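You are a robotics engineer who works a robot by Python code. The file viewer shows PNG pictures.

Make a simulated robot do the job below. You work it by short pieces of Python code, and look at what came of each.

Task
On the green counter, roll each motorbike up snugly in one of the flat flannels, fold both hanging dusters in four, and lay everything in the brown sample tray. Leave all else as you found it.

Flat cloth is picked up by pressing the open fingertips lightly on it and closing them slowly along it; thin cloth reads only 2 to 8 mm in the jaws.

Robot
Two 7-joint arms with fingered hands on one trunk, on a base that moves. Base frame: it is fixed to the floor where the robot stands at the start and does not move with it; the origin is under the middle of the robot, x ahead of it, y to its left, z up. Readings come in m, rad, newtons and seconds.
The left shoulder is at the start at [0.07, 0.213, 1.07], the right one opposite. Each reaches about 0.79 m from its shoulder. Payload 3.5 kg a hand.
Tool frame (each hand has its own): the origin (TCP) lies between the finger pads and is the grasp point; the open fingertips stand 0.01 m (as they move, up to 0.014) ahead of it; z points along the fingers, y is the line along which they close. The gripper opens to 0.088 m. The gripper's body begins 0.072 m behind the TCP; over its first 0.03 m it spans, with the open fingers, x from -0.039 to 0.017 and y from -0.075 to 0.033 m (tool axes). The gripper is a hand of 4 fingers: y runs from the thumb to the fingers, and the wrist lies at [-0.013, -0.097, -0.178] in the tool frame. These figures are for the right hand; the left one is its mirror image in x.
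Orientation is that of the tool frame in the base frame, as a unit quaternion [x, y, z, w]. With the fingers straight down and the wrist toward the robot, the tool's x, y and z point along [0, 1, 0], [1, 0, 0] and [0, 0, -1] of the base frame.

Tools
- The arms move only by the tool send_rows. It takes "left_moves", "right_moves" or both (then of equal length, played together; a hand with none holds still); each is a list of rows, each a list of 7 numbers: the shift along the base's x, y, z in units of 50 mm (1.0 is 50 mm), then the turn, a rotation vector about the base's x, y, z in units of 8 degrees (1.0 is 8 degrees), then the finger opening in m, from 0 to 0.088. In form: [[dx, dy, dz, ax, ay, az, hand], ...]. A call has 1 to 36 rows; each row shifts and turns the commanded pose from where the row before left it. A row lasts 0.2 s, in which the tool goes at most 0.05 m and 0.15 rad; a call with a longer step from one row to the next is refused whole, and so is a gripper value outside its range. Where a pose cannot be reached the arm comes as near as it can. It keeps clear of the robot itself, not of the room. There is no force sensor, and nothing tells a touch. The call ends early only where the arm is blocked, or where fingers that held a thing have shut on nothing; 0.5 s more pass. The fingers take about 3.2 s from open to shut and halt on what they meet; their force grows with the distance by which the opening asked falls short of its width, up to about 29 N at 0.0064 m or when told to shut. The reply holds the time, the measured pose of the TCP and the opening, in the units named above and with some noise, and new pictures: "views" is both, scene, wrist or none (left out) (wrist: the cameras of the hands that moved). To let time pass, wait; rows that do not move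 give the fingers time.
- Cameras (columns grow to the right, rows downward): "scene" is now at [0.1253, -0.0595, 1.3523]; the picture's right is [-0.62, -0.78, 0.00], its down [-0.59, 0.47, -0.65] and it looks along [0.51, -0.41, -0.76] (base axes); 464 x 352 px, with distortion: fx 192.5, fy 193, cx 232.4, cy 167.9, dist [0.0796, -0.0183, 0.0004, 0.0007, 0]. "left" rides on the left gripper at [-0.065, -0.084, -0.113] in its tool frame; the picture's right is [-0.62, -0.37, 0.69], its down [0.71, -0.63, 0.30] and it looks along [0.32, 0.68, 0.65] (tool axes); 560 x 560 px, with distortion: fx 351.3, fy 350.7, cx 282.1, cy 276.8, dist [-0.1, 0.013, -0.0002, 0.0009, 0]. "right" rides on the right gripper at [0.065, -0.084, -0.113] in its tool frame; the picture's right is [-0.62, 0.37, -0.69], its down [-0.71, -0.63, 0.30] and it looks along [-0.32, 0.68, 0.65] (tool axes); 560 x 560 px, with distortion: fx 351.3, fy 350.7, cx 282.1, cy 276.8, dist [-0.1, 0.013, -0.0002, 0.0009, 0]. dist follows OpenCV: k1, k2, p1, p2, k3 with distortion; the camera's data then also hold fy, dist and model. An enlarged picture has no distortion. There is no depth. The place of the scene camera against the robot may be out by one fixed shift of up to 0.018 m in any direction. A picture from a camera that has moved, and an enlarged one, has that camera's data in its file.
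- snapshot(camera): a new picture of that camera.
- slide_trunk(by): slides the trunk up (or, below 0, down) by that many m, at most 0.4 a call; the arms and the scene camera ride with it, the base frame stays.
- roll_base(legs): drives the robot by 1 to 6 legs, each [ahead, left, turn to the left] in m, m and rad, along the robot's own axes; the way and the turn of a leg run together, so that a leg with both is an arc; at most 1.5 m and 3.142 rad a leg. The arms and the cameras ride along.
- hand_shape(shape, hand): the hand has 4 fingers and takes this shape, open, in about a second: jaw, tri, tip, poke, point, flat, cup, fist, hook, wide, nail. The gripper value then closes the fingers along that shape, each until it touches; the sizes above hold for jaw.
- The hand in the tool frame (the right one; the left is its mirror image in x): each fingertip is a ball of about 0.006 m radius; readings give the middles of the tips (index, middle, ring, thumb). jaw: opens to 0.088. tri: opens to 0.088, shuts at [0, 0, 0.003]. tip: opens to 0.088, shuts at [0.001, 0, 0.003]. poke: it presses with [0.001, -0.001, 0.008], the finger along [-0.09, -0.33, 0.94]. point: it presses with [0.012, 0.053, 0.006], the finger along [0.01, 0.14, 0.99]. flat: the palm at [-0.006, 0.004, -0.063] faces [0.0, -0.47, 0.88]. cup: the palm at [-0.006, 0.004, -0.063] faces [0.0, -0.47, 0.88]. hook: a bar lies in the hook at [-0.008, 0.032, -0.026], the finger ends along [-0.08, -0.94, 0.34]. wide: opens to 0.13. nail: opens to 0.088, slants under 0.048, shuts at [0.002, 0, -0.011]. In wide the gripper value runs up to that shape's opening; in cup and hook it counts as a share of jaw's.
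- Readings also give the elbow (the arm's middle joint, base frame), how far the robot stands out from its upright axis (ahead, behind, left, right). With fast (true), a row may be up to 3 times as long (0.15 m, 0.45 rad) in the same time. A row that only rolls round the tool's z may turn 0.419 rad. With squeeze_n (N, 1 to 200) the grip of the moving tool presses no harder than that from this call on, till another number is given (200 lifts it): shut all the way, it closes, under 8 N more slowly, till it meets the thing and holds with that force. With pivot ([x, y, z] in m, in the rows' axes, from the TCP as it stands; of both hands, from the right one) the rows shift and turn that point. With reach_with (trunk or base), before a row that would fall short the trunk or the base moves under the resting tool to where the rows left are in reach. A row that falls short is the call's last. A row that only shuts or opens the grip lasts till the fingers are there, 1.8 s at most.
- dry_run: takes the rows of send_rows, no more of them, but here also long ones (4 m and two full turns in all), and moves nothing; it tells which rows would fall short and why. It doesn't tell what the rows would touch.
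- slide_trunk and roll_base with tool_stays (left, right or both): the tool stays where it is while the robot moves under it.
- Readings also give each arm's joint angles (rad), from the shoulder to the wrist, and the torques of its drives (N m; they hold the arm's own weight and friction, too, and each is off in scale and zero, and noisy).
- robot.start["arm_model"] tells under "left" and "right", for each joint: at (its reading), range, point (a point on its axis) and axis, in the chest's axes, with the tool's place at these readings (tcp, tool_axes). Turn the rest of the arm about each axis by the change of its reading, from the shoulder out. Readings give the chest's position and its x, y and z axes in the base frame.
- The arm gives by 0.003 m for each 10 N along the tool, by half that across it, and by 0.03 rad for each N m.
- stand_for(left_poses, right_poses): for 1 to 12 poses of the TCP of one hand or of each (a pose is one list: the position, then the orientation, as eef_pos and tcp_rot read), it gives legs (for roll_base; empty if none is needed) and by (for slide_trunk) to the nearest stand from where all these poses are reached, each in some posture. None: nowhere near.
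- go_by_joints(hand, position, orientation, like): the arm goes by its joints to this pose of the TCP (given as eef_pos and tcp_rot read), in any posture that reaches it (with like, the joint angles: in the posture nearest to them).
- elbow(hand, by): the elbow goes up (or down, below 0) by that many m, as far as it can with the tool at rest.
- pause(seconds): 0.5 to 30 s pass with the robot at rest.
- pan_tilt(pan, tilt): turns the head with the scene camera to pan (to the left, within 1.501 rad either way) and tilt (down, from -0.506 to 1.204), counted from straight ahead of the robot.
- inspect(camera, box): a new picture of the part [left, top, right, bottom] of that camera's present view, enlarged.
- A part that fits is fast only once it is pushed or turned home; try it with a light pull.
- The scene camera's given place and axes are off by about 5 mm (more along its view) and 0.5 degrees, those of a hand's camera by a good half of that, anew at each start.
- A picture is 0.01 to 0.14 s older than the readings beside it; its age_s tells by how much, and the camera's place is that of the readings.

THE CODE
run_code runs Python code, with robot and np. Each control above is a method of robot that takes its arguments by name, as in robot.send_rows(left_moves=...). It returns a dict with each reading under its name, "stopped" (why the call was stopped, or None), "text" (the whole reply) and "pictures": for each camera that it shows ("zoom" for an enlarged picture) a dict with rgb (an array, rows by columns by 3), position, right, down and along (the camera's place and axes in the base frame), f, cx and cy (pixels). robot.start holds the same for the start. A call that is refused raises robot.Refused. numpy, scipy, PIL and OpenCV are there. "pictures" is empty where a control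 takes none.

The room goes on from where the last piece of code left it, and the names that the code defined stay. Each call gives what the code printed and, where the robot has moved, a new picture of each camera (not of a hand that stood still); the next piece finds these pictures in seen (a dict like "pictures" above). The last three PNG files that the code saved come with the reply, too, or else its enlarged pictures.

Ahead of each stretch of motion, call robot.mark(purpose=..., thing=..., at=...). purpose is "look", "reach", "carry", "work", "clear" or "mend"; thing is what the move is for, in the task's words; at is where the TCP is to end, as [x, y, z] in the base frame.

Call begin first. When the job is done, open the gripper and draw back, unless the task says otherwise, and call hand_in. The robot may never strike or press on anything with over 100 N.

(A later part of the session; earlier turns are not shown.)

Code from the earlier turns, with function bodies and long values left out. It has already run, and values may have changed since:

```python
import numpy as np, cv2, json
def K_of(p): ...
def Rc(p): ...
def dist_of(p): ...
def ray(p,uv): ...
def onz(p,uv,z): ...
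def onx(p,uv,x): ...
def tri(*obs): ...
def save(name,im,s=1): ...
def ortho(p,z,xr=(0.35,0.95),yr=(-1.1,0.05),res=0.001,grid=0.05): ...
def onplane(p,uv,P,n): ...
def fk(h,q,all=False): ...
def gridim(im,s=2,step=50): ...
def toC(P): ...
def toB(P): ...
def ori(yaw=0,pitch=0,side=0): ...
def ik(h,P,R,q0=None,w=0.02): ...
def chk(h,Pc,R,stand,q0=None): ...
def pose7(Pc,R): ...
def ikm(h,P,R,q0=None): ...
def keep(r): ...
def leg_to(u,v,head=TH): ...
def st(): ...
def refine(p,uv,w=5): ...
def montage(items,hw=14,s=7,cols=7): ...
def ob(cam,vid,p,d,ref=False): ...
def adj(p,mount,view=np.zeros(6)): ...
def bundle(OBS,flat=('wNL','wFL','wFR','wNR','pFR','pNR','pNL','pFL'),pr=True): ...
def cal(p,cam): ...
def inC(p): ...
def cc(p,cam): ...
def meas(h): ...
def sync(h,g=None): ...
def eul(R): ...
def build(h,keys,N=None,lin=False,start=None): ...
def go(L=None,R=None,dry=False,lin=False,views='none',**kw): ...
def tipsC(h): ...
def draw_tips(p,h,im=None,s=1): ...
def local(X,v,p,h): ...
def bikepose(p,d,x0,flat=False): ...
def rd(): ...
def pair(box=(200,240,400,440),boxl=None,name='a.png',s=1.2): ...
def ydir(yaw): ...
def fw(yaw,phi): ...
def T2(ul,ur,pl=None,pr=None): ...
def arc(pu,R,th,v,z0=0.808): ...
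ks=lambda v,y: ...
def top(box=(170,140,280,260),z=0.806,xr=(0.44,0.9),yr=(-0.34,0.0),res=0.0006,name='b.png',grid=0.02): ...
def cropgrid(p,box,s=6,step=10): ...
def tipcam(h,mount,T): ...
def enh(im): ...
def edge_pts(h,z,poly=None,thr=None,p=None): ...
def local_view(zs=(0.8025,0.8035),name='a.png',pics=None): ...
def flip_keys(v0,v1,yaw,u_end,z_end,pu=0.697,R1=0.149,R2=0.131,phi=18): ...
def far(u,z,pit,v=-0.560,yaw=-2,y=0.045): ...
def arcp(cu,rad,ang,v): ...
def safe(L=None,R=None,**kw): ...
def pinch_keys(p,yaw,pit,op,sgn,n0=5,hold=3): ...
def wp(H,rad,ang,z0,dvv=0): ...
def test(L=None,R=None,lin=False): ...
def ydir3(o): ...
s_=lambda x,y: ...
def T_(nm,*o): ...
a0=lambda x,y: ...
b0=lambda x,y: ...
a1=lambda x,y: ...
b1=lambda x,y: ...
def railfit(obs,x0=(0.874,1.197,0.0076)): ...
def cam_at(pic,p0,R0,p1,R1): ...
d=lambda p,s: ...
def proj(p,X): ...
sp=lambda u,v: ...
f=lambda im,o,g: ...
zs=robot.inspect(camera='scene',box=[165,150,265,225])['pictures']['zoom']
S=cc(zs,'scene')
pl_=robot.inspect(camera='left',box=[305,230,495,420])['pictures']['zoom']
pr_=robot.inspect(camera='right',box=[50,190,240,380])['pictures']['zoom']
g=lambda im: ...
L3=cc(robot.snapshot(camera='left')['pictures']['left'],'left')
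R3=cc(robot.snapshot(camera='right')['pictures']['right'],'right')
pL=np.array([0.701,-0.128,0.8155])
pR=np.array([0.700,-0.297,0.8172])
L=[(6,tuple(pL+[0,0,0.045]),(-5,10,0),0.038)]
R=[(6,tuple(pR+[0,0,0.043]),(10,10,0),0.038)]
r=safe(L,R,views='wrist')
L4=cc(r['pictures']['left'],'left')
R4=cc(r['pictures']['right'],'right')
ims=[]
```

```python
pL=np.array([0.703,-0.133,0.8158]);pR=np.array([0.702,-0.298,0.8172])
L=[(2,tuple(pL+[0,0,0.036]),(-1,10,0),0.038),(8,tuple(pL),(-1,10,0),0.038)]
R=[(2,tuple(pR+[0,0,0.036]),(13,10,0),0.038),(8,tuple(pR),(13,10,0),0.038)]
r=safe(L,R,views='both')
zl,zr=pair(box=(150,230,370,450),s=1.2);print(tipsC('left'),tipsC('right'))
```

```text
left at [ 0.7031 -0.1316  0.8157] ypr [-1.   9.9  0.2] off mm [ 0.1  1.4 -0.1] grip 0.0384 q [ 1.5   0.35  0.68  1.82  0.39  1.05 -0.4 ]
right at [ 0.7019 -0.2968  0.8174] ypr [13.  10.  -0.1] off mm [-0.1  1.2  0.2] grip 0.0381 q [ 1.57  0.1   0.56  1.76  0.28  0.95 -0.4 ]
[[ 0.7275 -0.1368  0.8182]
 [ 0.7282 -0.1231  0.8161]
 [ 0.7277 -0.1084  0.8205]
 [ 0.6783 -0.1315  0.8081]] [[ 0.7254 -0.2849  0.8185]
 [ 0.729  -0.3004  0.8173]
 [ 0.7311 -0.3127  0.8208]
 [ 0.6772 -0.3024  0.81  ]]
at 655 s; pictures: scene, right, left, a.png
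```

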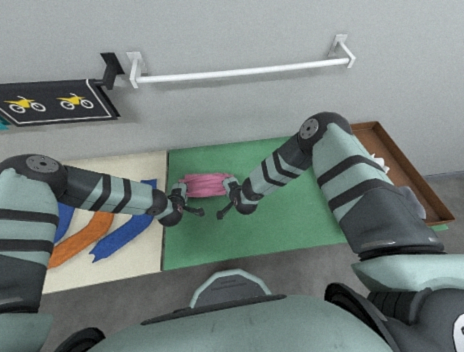

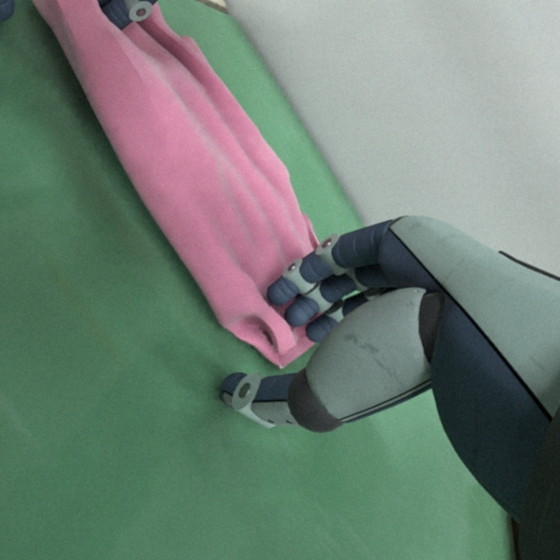

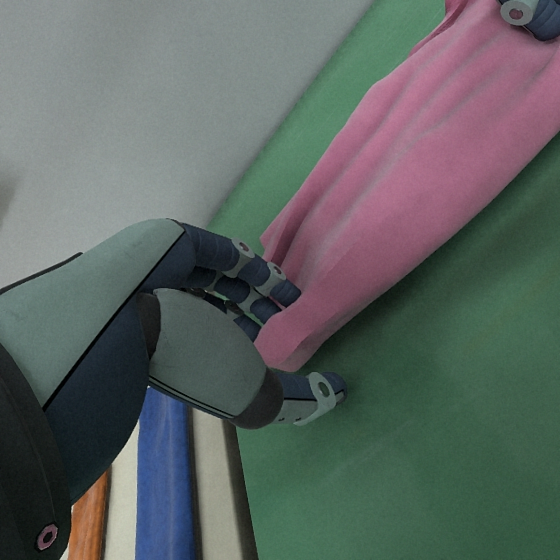

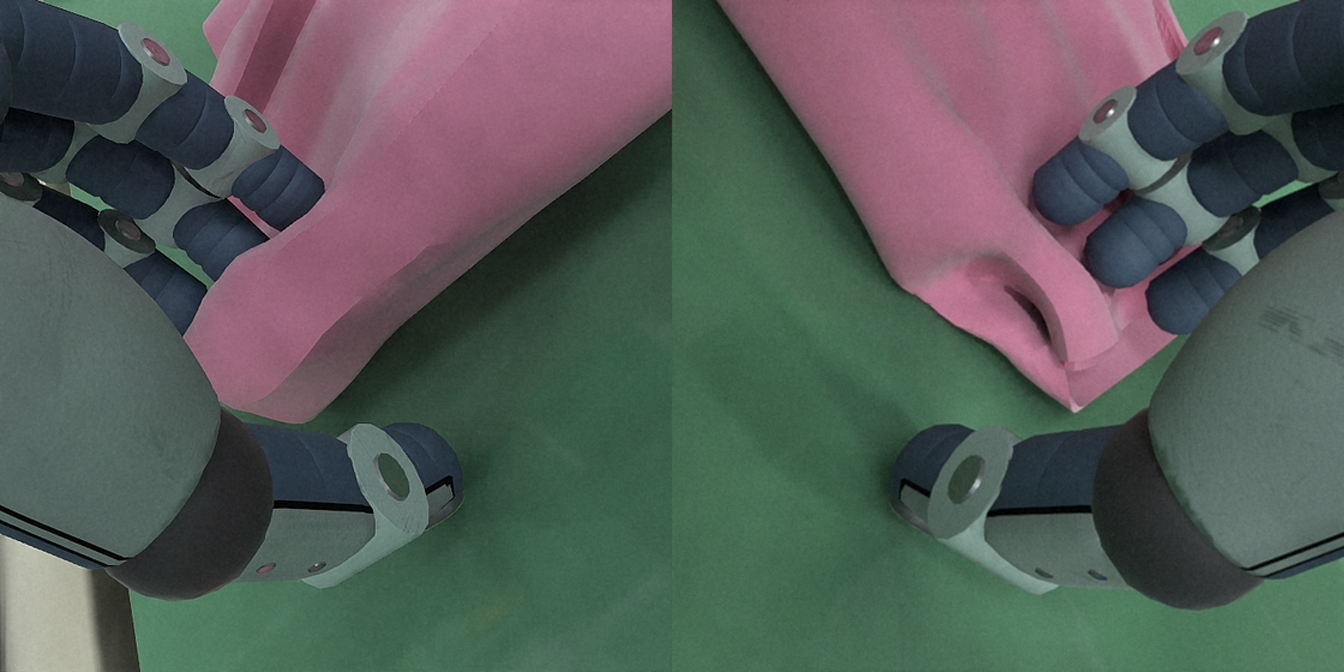

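```python
cL=pL+0.015*ydir(-1)+[0,0,-0.0035];cR=pR+0.015*ydir(13)+[0,0,-0.0042]
L=[(7,tuple(cL),(-1,8,0),0.0),(10,None,None,0.0)]
R=[(7,tuple(cR),(13,7,0),0.0),(10,None,None,0.0)]
r=safe(L,R,lin=True,views='both',squeeze_n=12)
zl,zr=pair(box=(170,250,370,450),s=1.2);rd()
```

```text
left at [ 0.7185 -0.132   0.8138] ypr [-0.9  8.5 -0.2] off mm [0.5 1.2 1.5] grip 0.0 q [ 1.51  0.34  0.69  1.76  0.39  0.96 -0.4 ]
right at [ 0.7165 -0.2921  0.816 ] ypr [12.8  7.4 -0.2] off mm [-0.1  2.6  3. ] grip 0.0 q [ 1.57  0.1   0.6   1.68  0.34  0.83 -0.39]
  left tq [11.3, 0.15, 2.41, 1.32, -0.03, 0.22, 0.02] tips [[-4.4, 3.6, 3.9], [9.0, 3.6, 4.7], [23.2, -1.7, -0.2], [-0.4, -10.1, 3.3]]
  right tq [10.81, 0.04, 1.62, 0.22, 0.24, -0.31, -0.06] tips [[5.2, 2.7, 3.1], [-11.1, 2.6, 3.9], [-23.1, -1.2, 0.3], [-0.1, -9.7, 3.3]]
at 658 s; pictures: scene, right, left, a.png
```

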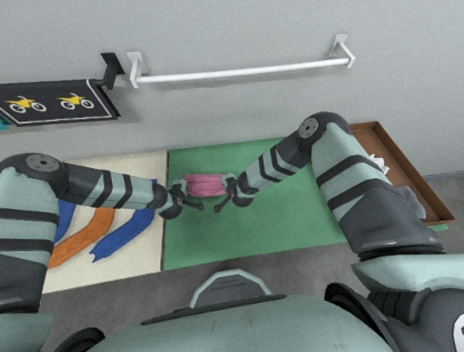

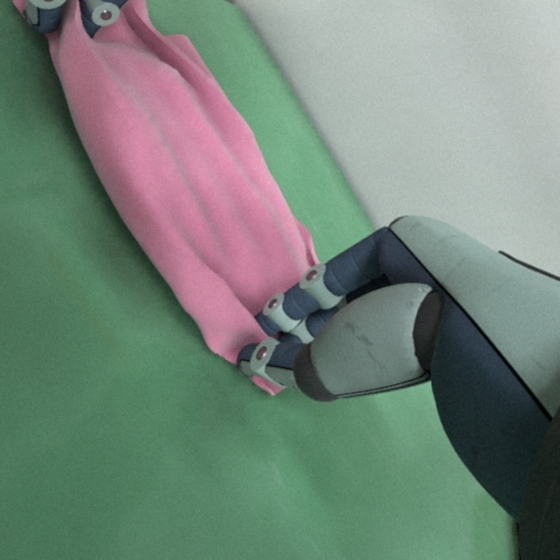

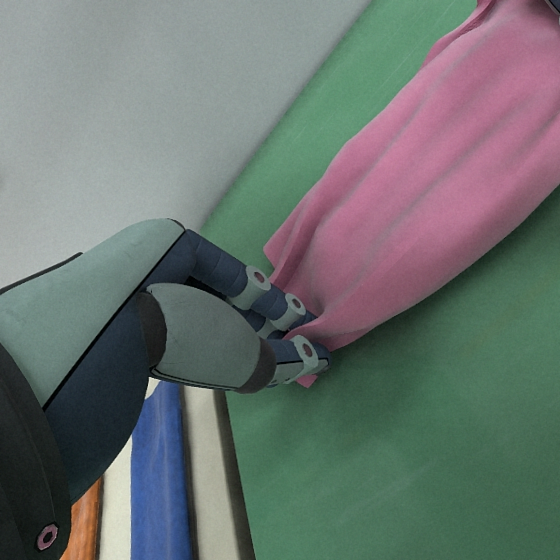

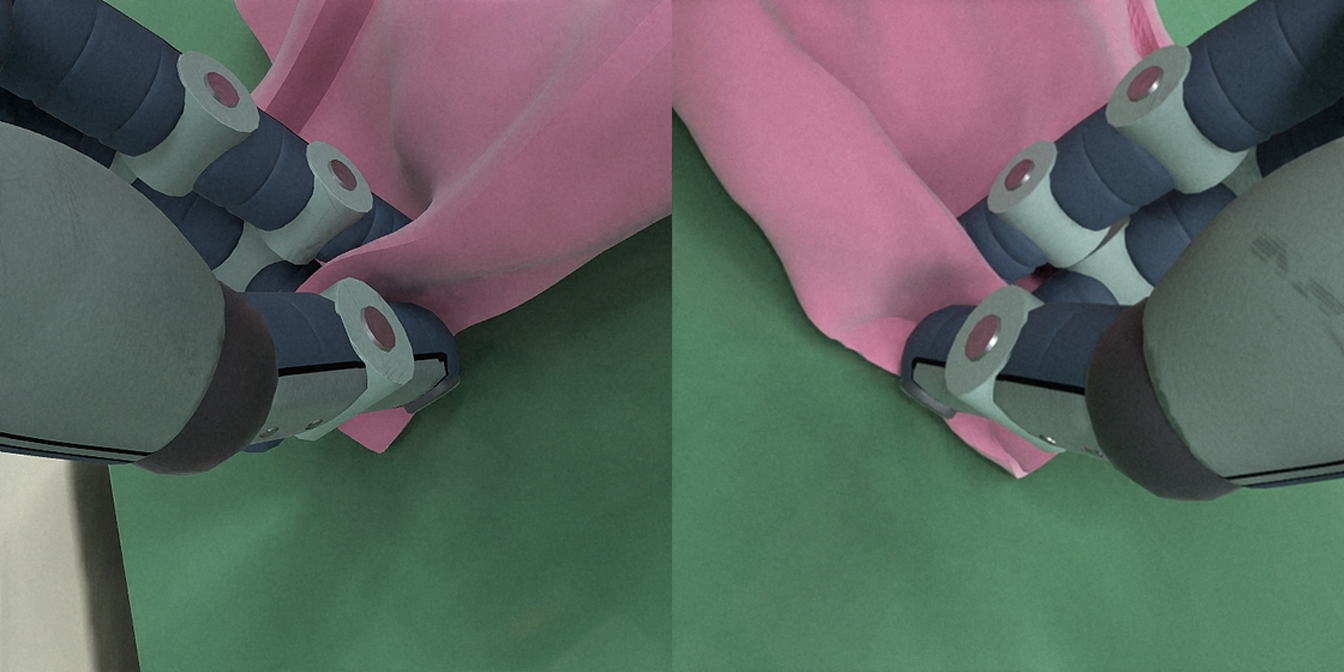

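```python
robot.mark(purpose='carry',thing='pink flannel roll',at=list(toB([0.722,-0.133,0.85])))
L=[(8,(0.722,-0.132,0.850),(-3,10,0),0.0)]
R=[(8,(0.721,-0.296,0.852),(13,10,0),0.0)]
r=safe(L,R,views='both')
zl,zr=pair(box=(140,230,380,470),s=1.2);rd()
zs=robot.inspect(camera='scene',box=[165,150,250,215])['pictures']['zoom'];save('c.png',zs['rgb'],1.5)
```

```text
left at [ 0.7228 -0.1307  0.8504] ypr [-3.1 10.  -0.1] off mm [0.8 1.3 0.4] grip 0.0 q [ 1.61  0.39  0.7   1.87  0.41  0.97 -0.44]
right at [ 0.721  -0.2943  0.852 ] ypr [12.8  9.9 -0.1] off mm [0.  1.7 0. ] grip 0.0 q [ 1.66  0.15  0.64  1.8   0.37  0.88 -0.39]
  left tq [12.56, 0.29, 3.52, 1.17, -0.27, 0.47, 0.1] tips [[-6.4, 5.0, 4.1], [10.2, 3.4, 3.8], [23.2, -1.7, -0.2], [-1.4, -7.9, 4.3]]
  right tq [13.85, 0.37, 3.77, -0.09, -0.3, 0.38, 0.02] tips [[4.9, 3.4, 4.2], [-9.8, 1.9, 4.5], [-23.1, -1.2, 0.3], [0.4, -10.2, 2.7]]
at 660 s; pictures: scene, right, left, a.png, c.png
```

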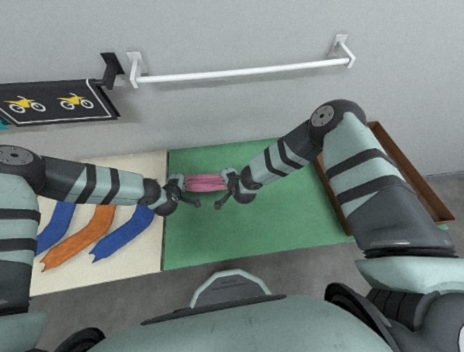

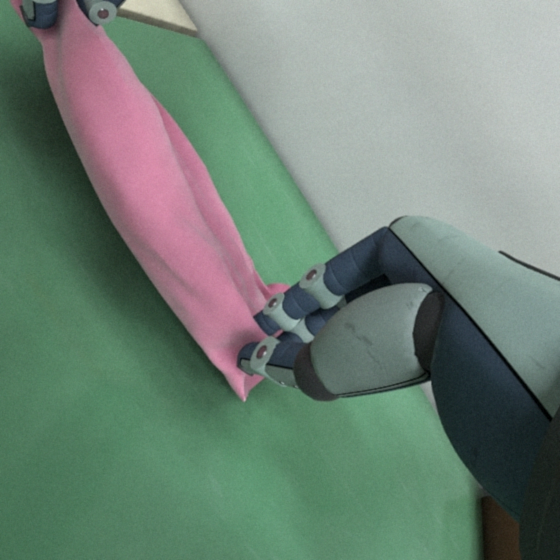

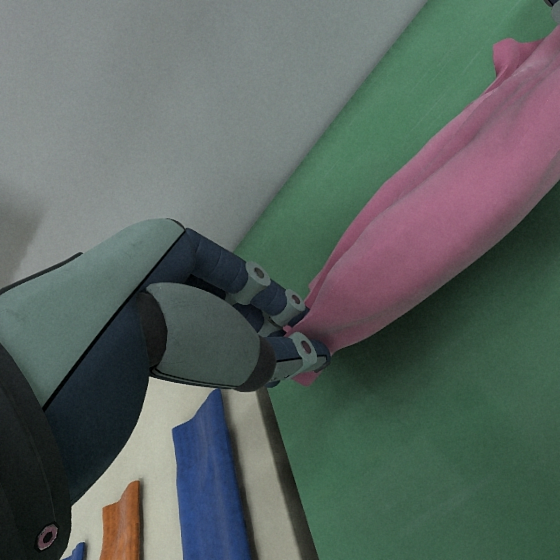

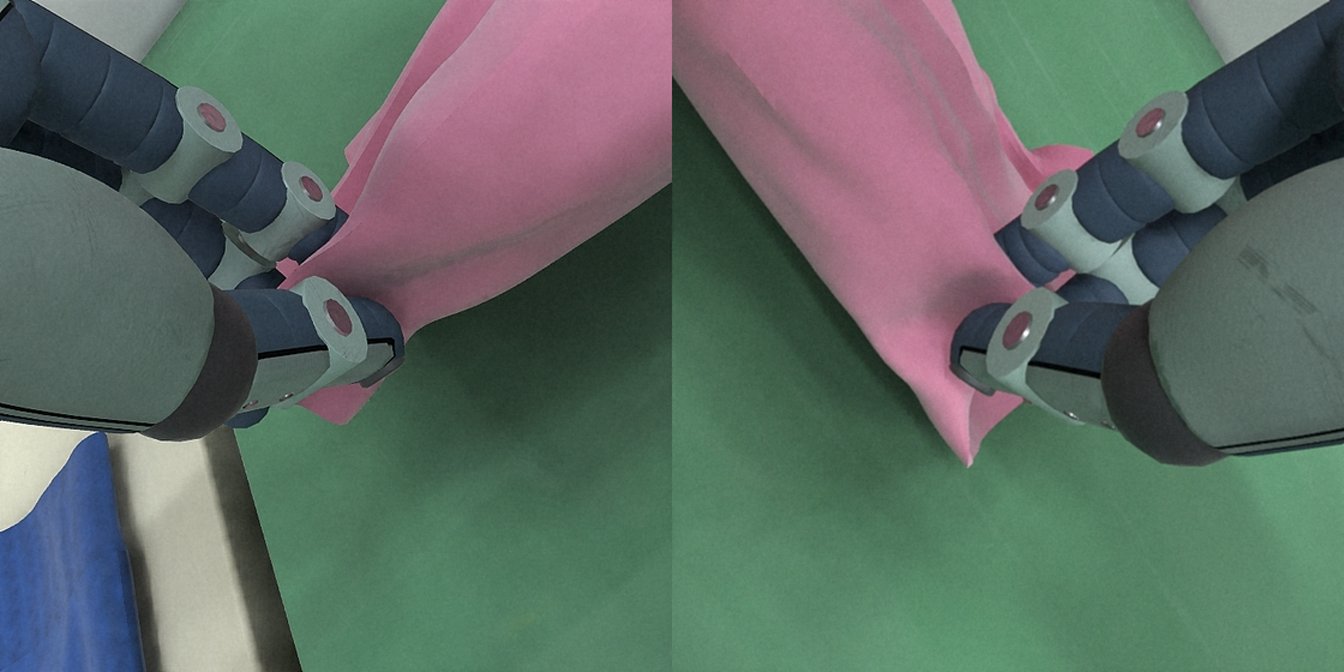

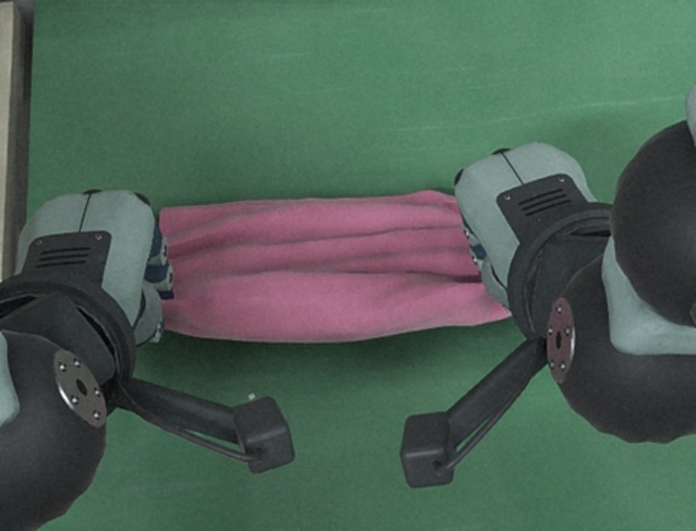

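```python
robot.mark(purpose='carry',thing='pink flannel roll',at=list(toB([0.75,-0.13,0.905])))
L=[(6,(0.737,-0.131,0.882),(-5,12,0),0.0),(11,(0.752,-0.131,0.905),(-7,14,0),0.0)]
R=[(6,(0.737,-0.297,0.884),(13,12,0),0.0),(11,(0.753,-0.297,0.907),(12,14,0),0.0)]
r=safe(L,R,views='both');rd()
zl,zr=pair(box=(0,130,330,500),s=1.2)
zs=robot.inspect(camera='scene',box=[165,140,250,205])['pictures']['zoom'];save('c.png',zs['rgb'],1.5)
```

```text
left at [ 0.7527 -0.1303  0.9052] ypr [-7.2 14.  -0.2] off mm [0.7 0.7 0.2] grip 0.0 q [ 1.77  0.43  0.66  1.92  0.31  0.91 -0.54]
right at [ 0.7527 -0.2956  0.9067] ypr [12.2 13.9 -0.2] off mm [-0.3  1.4 -0.3] grip 0.0 q [ 1.78  0.18  0.68  1.84  0.43  0.86 -0.36]
  left tq [12.9, -0.66, 3.3, 0.33, -0.58, 0.52, 0.01] tips [[-5.9, 5.9, 4.0], [10.2, 3.4, 3.8], [23.2, -1.7, -0.2], [-1.4, -7.9, 4.3]]
  right tq [14.49, 0.91, 3.97, -0.56, -0.28, 0.61, 0.08] tips [[4.9, 3.4, 4.2], [-9.8, 1.9, 4.5], [-23.1, -1.2, 0.3], [0.4, -10.2, 2.7]]
at 663 s; pictures: scene, right, left, a.png, c.png
```

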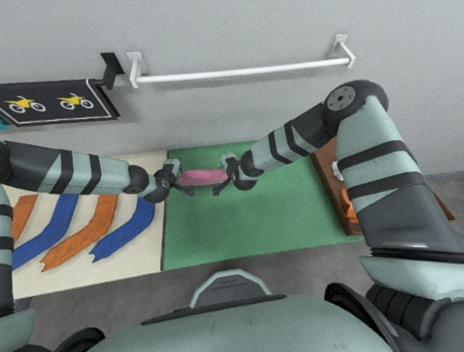

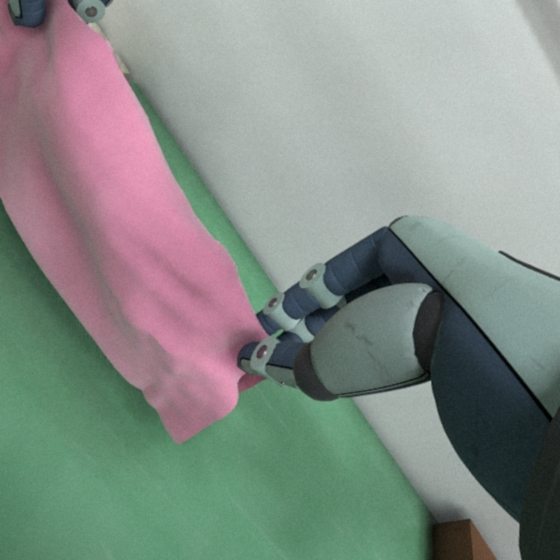

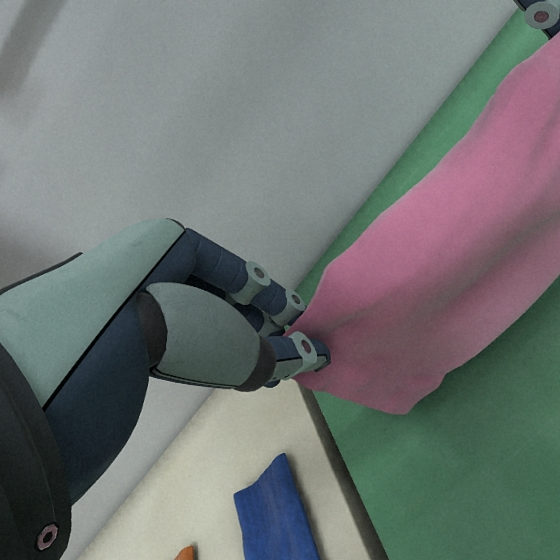

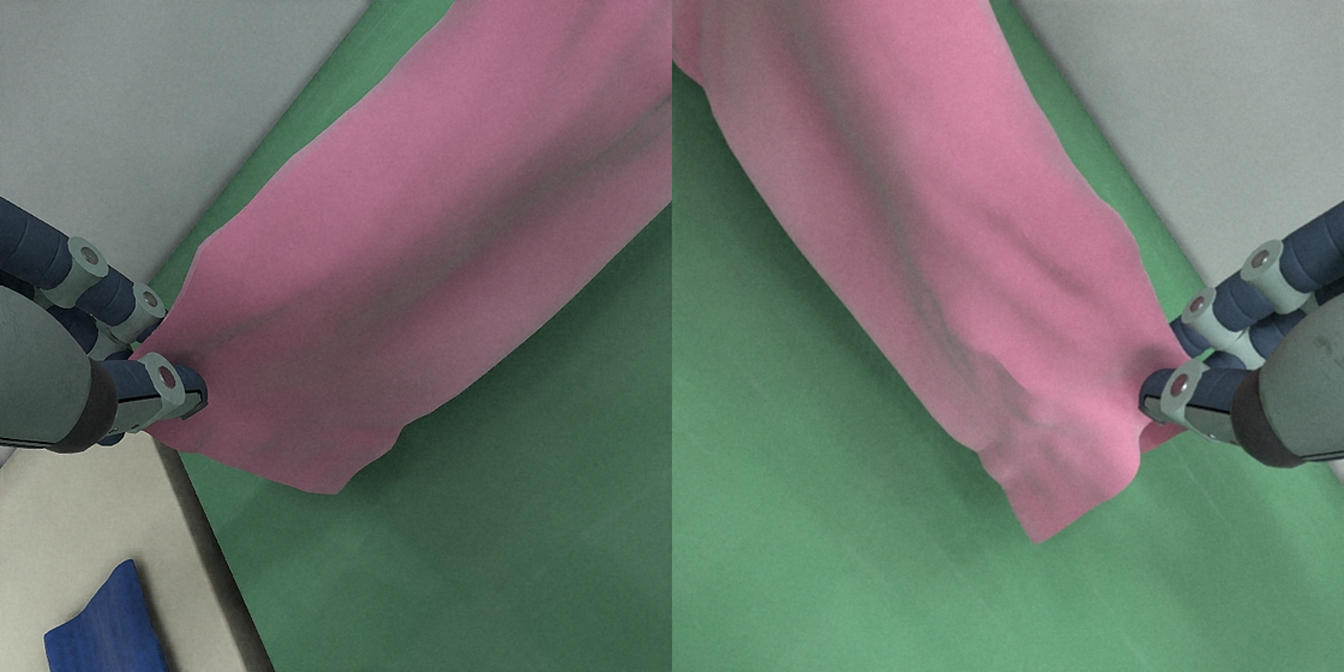

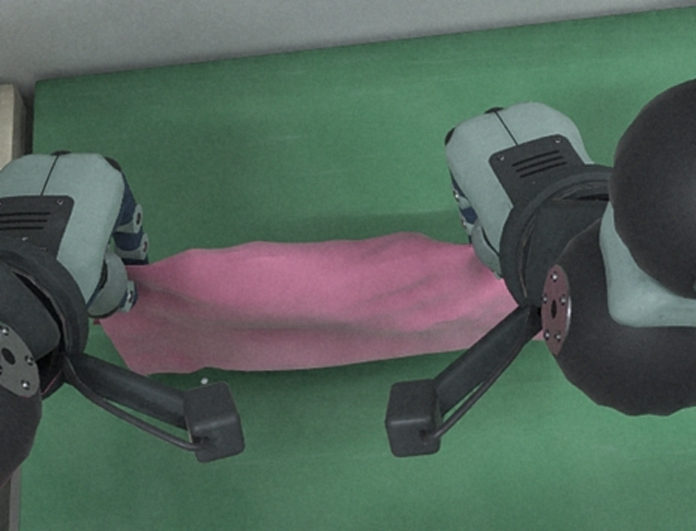

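```python
prev={h:r['pictures'][h]['rgb'].copy() for h in ('left','right')}
robot.mark(purpose='carry',thing='pink flannel roll',at=list(toB([0.765,-0.145,0.94])))
L=[(6,(0.765,-0.142,0.94),(-7,14,0),0.0)]
R=[(6,(0.766,-0.308,0.942),(12,14,0),0.0)]
r=safe(L,R,views='both');rd()
def outline(im):
    m=((im[:,:,0].astype(int)-im[:,:,1])>18).astype('u1');m=cv2.morphologyEx(m,cv2.MORPH_OPEN,np.ones((5,5)))
    return max(cv2.findContours(m,cv2.RETR_EXTERNAL,cv2.CHAIN_APPROX_NONE)[0],key=cv2.contourArea)
ims=[]
for h in ('left','right'):
    im=r['pictures'][h]['rgb'].copy();cv2.drawContours(im,[outline(prev[h])],-1,(255,255,0),1);ims.append(im)
save('a.png',np.hstack(ims),1.2)
zs=robot.inspect(camera='scene',box=[165,130,255,200])['pictures']['zoom'];save('c.png',zs['rgb'],1.5)
```

```text
left at [ 0.7658 -0.1409  0.9403] ypr [-7.  14.1 -0.1] off mm [0.8 1.1 0.3] grip 0.0 q [ 1.82  0.44  0.76  1.93  0.49  0.85 -0.46]
right at [ 0.7658 -0.3062  0.9417] ypr [12.2 13.9 -0.2] off mm [-0.2  1.8 -0.3] grip 0.0 q [ 1.88  0.23  0.7   1.88  0.46  0.78 -0.35]
  left tq [12.99, 0.01, 4.0, 0.3, -0.48, 0.65, 0.04] tips [[-5.9, 5.9, 4.0], [10.2, 3.4, 3.8], [23.2, -1.7, -0.2], [-1.4, -7.9, 4.3]]
  right tq [14.81, 1.04, 3.69, -0.93, -0.47, 0.54, 0.0] tips [[4.9, 3.4, 4.2], [-9.8, 1.9, 4.5], [-23.1, -1.2, 0.3], [0.4, -10.2, 2.7]]
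at 665 s; pictures: scene, right, left, a.png, c.png
```

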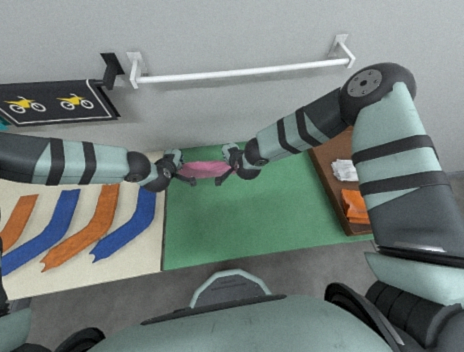

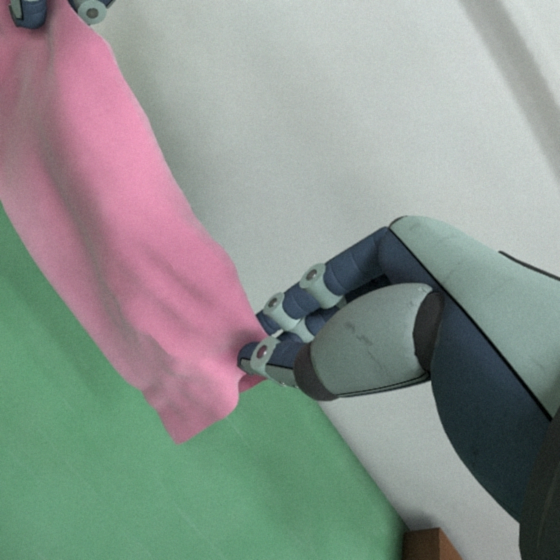

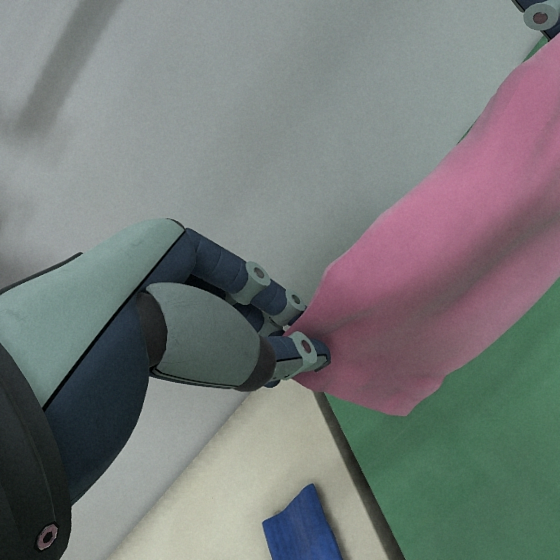

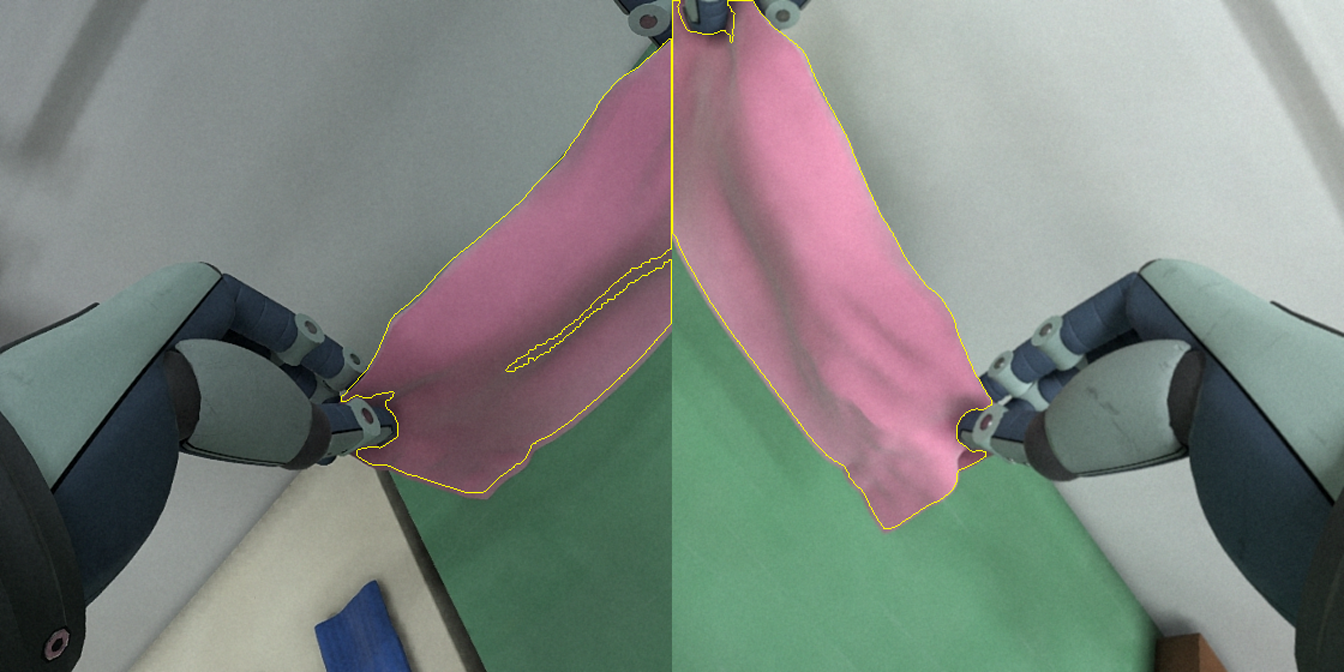

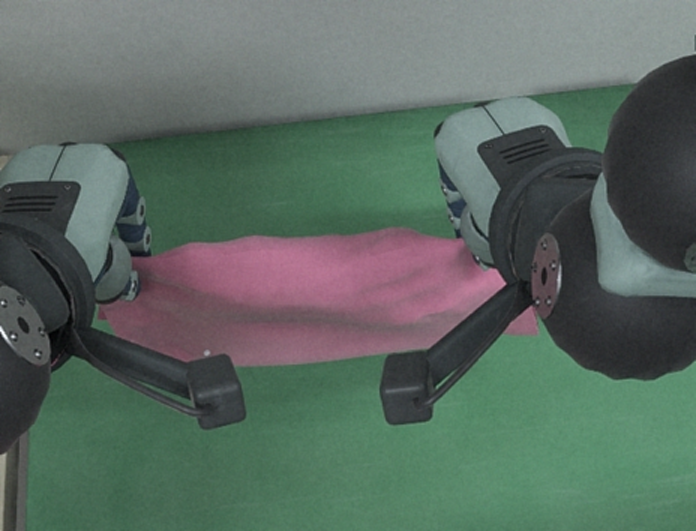

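```python
S=cc(zs,'scene');R3=cc(r['pictures']['right'],'right');L3=cc(r['pictures']['left'],'left')
T_('bottom right',(R3,(178,444)),(S,d((538,334),1.5)))
robot.mark(purpose='carry',thing='pink flannel roll',at=list(toB([0.83,-0.775,0.975])))
L=[(8,(0.825,-0.182,0.975),(-9,22,0),0.0)]
R=[(8,(0.826,-0.348,0.977),(11,22,0),0.0)]
r=safe(L,R,views='none')
if r is not None:
    r=keep(robot.roll_base(legs=[leg_to(0.226,-0.835)]));sync('left');sync('right');st();rd()
    zs=robot.inspect(camera='scene',box=[150,105,300,235])['pictures']['zoom'];save('c.png',zs['rgb'],1.5)
```

```text
bottom right [ 0.7472 -0.3322  0.866 ] [1.7 1.7]
left at [ 0.826  -0.1815  0.9749] ypr [-9.  22.2 -0.1] off mm [ 1.   0.5 -0.1] grip 0.0 q [ 1.83  0.33  0.78  1.76  0.4   0.83 -0.52]
right at [ 0.8258 -0.347   0.9769] ypr [11.  21.9 -0.1] off mm [-0.2  1.  -0.1] grip 0.0 q [ 1.94  0.33  0.58  1.8   0.19  0.76 -0.56]
left C [ 0.8259 -0.7663  0.9748] yaw/side/pitch [-8.5 -0.2 22.2] grip 0.0 q [ 1.83  0.33  0.79  1.76  0.4   0.83 -0.52] elb [ 0.58 -0.55  1.31]
right C [ 0.8261 -0.9316  0.9769] yaw/side/pitch [11.3 -0.1 21.9] grip 0.0 q [ 1.94  0.33  0.58  1.8   0.19  0.76 -0.56] elb [ 0.57 -1.13  1.34]
t 670.4 chest [ 0.2299 -0.8354  1.257 ] base [0.1408, -0.8514, -0.099] out [0.63, 0.26, 0.36, 0.36]
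  left tq [13.67, -0.61, 4.25, -0.84, -0.6, 0.67, 0.07] tips [[-5.9, 5.9, 4.0], [10.2, 3.4, 3.8], [23.2, -1.7, -0.2], [-1.4, -7.9, 4.3]]
  right tq [15.27, 0.77, 3.73, -1.52, -0.57, 0.52, 0.0] tips [[7.7, 4.3, 4.1], [-9.9, 3.5, 5.7], [-23.1, -1.2, 0.3], [0.9, -8.1, 3.4]]
at 671 s; pictures: scene, right, left, c.png
```

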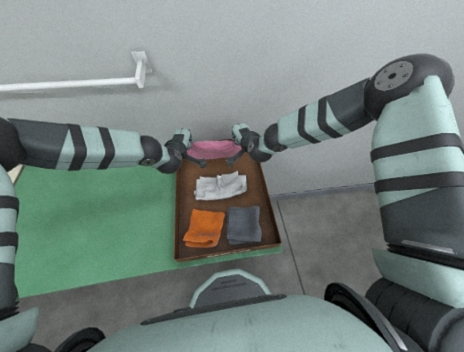

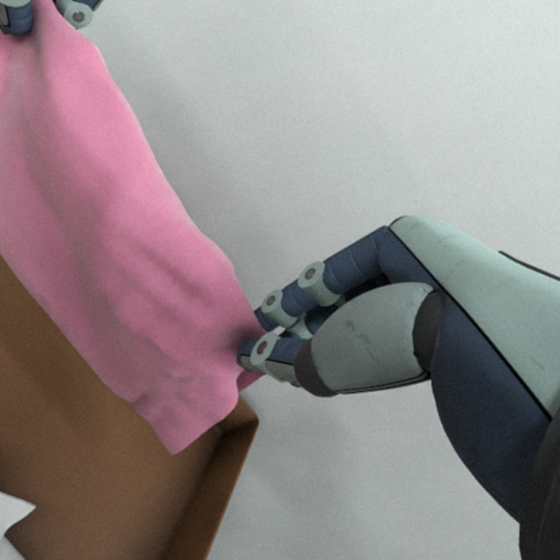

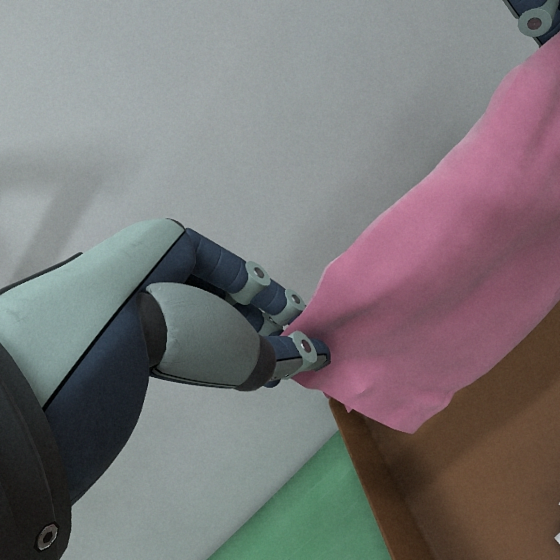

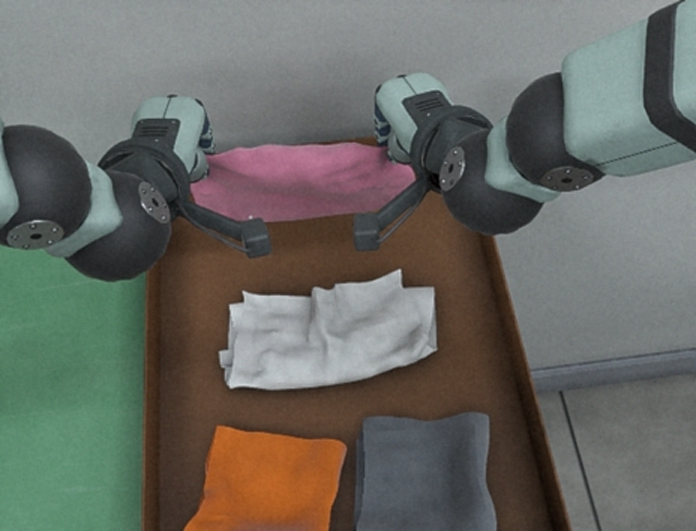

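```python
R3=cc(robot.snapshot(camera='right')['pictures']['right'],'right');L3=cc(robot.snapshot(camera='left')['pictures']['left'],'left')
print(np.round(onz(R3,(257,422),0.85),3),np.round(onz(L3,(329,400),0.85),3),np.round(onz(R3,(35,508),0.842),3))
robot.mark(purpose='carry',thing='pink flannel roll',at=list(toB([0.858,-0.776,0.869])))
L=[(6,(0.890,-0.775,0.925),(-10,35,0),0.0),(10,(0.901,-0.776,0.886),(-10,41,0),0.0),(13,(0.890,-0.776,0.877),(-10,41,0),0.0),(18,(0.858,-0.776,0.868),(-10,39,0),0.0)]
R=[(6,(0.891,-0.941,0.927),(11,35,0),0.0),(10,(0.902,-0.942,0.888),(11,41,0),0.0),(13,(0.891,-0.942,0.879),(11,41,0),0.0),(18,(0.859,-0.942,0.870),(11,39,0),0.0)]
r=safe(L,R,views='both');rd()
zs=robot.inspect(camera='scene',box=[165,120,280,210])['pictures']['zoom'];save('c.png',zs['rgb'],1.5)
```

```text
[ 0.941 -1.033  0.85 ] [ 0.936 -0.696  0.85 ] [ 0.776 -0.934  0.842]
left at [ 0.8583 -0.778   0.8682] ypr [-9.9 39.1  0. ] off mm [ 0.3 -2.   0.2] grip 0.0 q [ 1.47  0.06  0.38  1.31 -0.33  1.06 -0.72]
right at [ 0.8586 -0.9428  0.8698] ypr [11.1 39.2  0.1] off mm [-0.4 -0.8 -0.2] grip 0.0 q [ 1.5   0.11  0.23  1.34 -0.51  1.04 -0.75]
  left tq [14.64, -0.46, 1.7, -1.02, -0.79, 0.75, 0.1] tips [[-5.9, 5.9, 4.0], [10.2, 3.4, 3.8], [23.2, -1.7, -0.2], [-1.4, -7.9, 4.3]]
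  right tq [15.73, 0.35, 1.53, -2.27, -0.77, 0.45, 0.05] tips [[7.2, 5.2, 4.4], [-7.8, 2.8, 4.7], [-23.1, -1.2, 0.3], [1.9, -8.1, 3.5]]
at 675 s; pictures: scene, right, left, c.png
```

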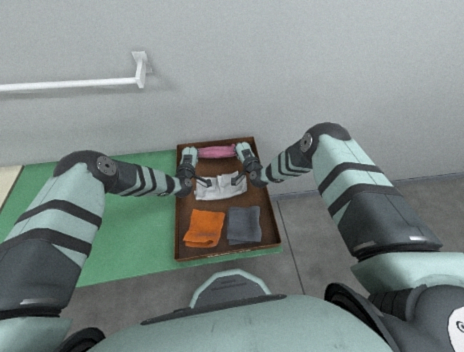

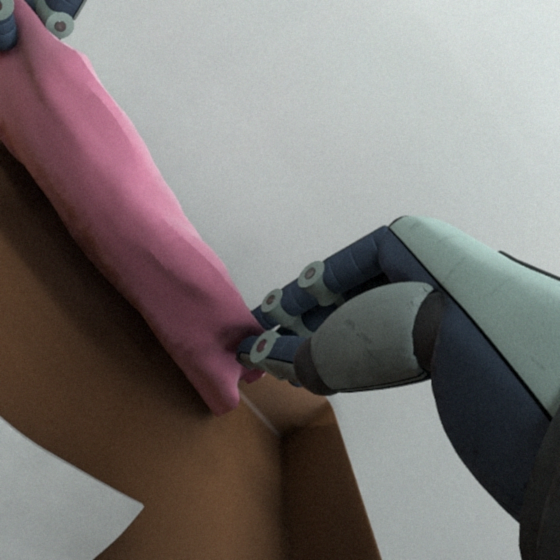

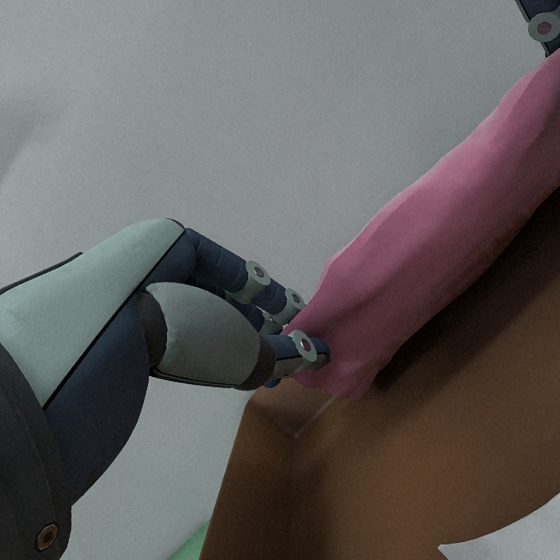

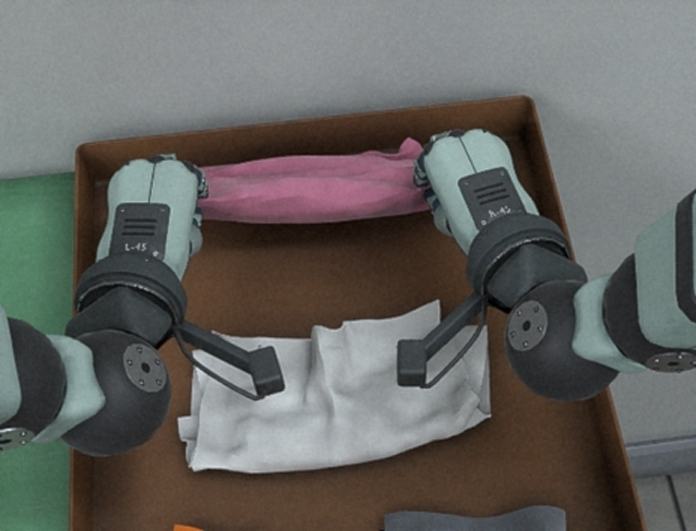

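```python
robot.mark(purpose='carry',thing='pink flannel roll',at=list(toB([0.824,-0.776,0.825])))
L=[(4,(0.838,-0.776,0.850),(-10,30,0),0.0),(10,(0.824,-0.776,0.825),(-10,18,0),0.0)]
R=[(4,(0.839,-0.942,0.852),(11,30,0),0.0),(10,(0.825,-0.942,0.827),(11,18,0),0.0)]
r=safe(L,R,views='both');rd()
zs=robot.inspect(camera='scene',box=[165,120,280,210])['pictures']['zoom'];save('c.png',zs['rgb'],1.5)
```

```text
left at [ 0.8234 -0.7772  0.8256] ypr [-9.9 18.1  0.2] off mm [-0.6 -1.2  0.6] grip 0.0 q [ 1.48  0.16  0.64  1.36  0.1   0.77 -0.66]
right at [ 0.8246 -0.9432  0.8268] ypr [10.9 18.2  0.2] off mm [-0.4 -1.2 -0.2] grip 0.0 q [ 1.54  0.22  0.48  1.41 -0.06  0.73 -0.66]
  left tq [14.1, 0.06, 2.79, -1.1, -0.41, 0.55, 0.02] tips [[-5.9, 5.9, 4.0], [10.2, 3.4, 3.8], [23.2, -1.7, -0.2], [-1.4, -7.9, 4.3]]
  right tq [15.14, 0.28, 2.47, -1.25, -0.44, 0.48, -0.01] tips [[7.2, 5.2, 4.4], [-7.8, 2.8, 4.7], [-23.1, -1.2, 0.3], [1.9, -8.1, 3.5]]
at 678 s; pictures: scene, right, left, c.png
```

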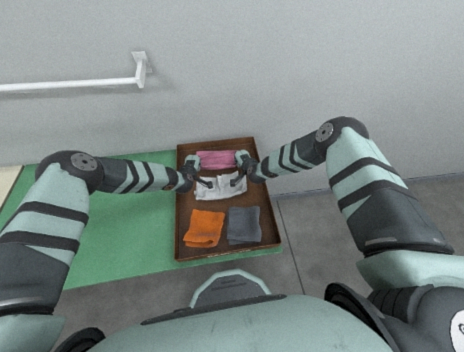

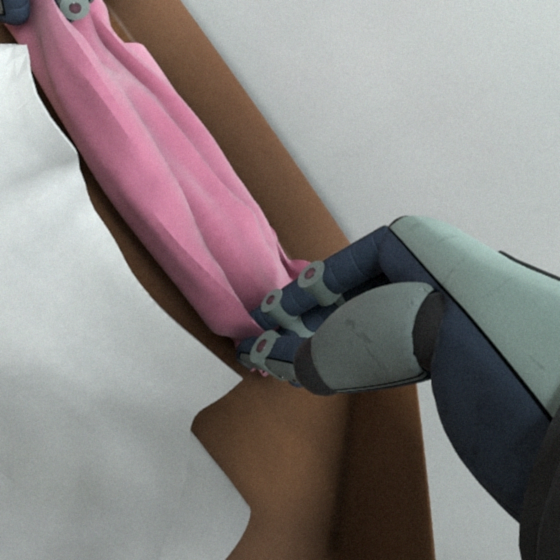

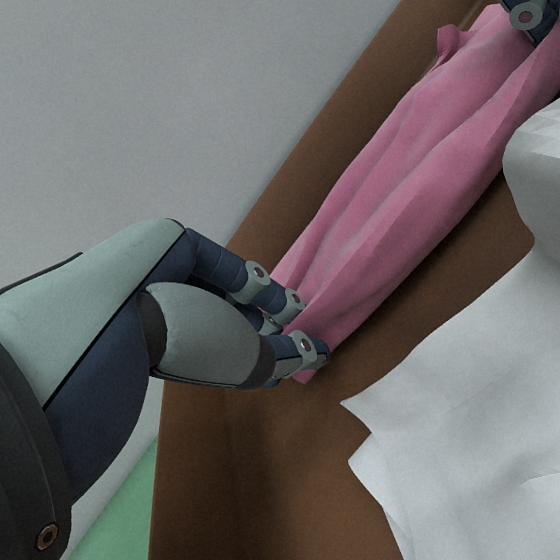

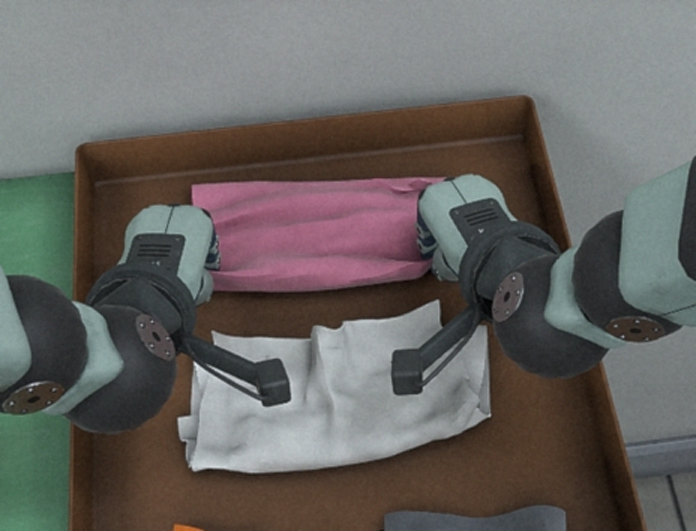

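```python
robot.mark(purpose='clear',thing='pink flannel roll',at=list(toB([0.80,-0.735,0.92])))
L=[(5,(0.823,-0.774,0.829),(-10,18,0),0.032),(6,None,None,0.032),(9,(0.820,-0.757,0.845),(-10,17,0),0.032),(12,(0.817,-0.750,0.885),(-11,15,0),0.04),(16,(0.80,-0.735,0.925),(-14,12,0),0.06)]
R=[(5,(0.824,-0.944,0.831),(11,18,0),0.032),(6,None,None,0.032),(9,(0.821,-0.963,0.847),(11,17,0),0.032),(12,(0.818,-0.972,0.887),(12,15,0),0.04),(16,(0.80,-0.99,0.927),(15,12,0),0.06)]
r=safe(L,R,lin=True,views='both')
zs=robot.inspect(camera='scene',box=[170,125,275,215])['pictures']['zoom'];S=cc(zs,'scene');save('c.png',zs['rgb'],1.7)
save('b.png',ortho(S,0.825,xr=(0.63,0.96),yr=(-1.04,-0.68),res=0.0005,grid=0.02))
```

```text
left at [ 0.7983 -0.7365  0.9252] ypr [-14.3  12.    0.3] off mm [-1.7 -1.5  0.2] grip 0.0597 q [ 1.82  0.39  0.67  1.75  0.26  0.63 -0.66]
right at [ 0.799  -0.9905  0.9268] ypr [15.1 12.   0.4] off mm [-1.  -0.5 -0.2] grip 0.0591 q [ 1.92  0.42  0.43  1.78  0.02  0.55 -0.71]
at 682 s; pictures: scene, right, left, c.png, b.png
```

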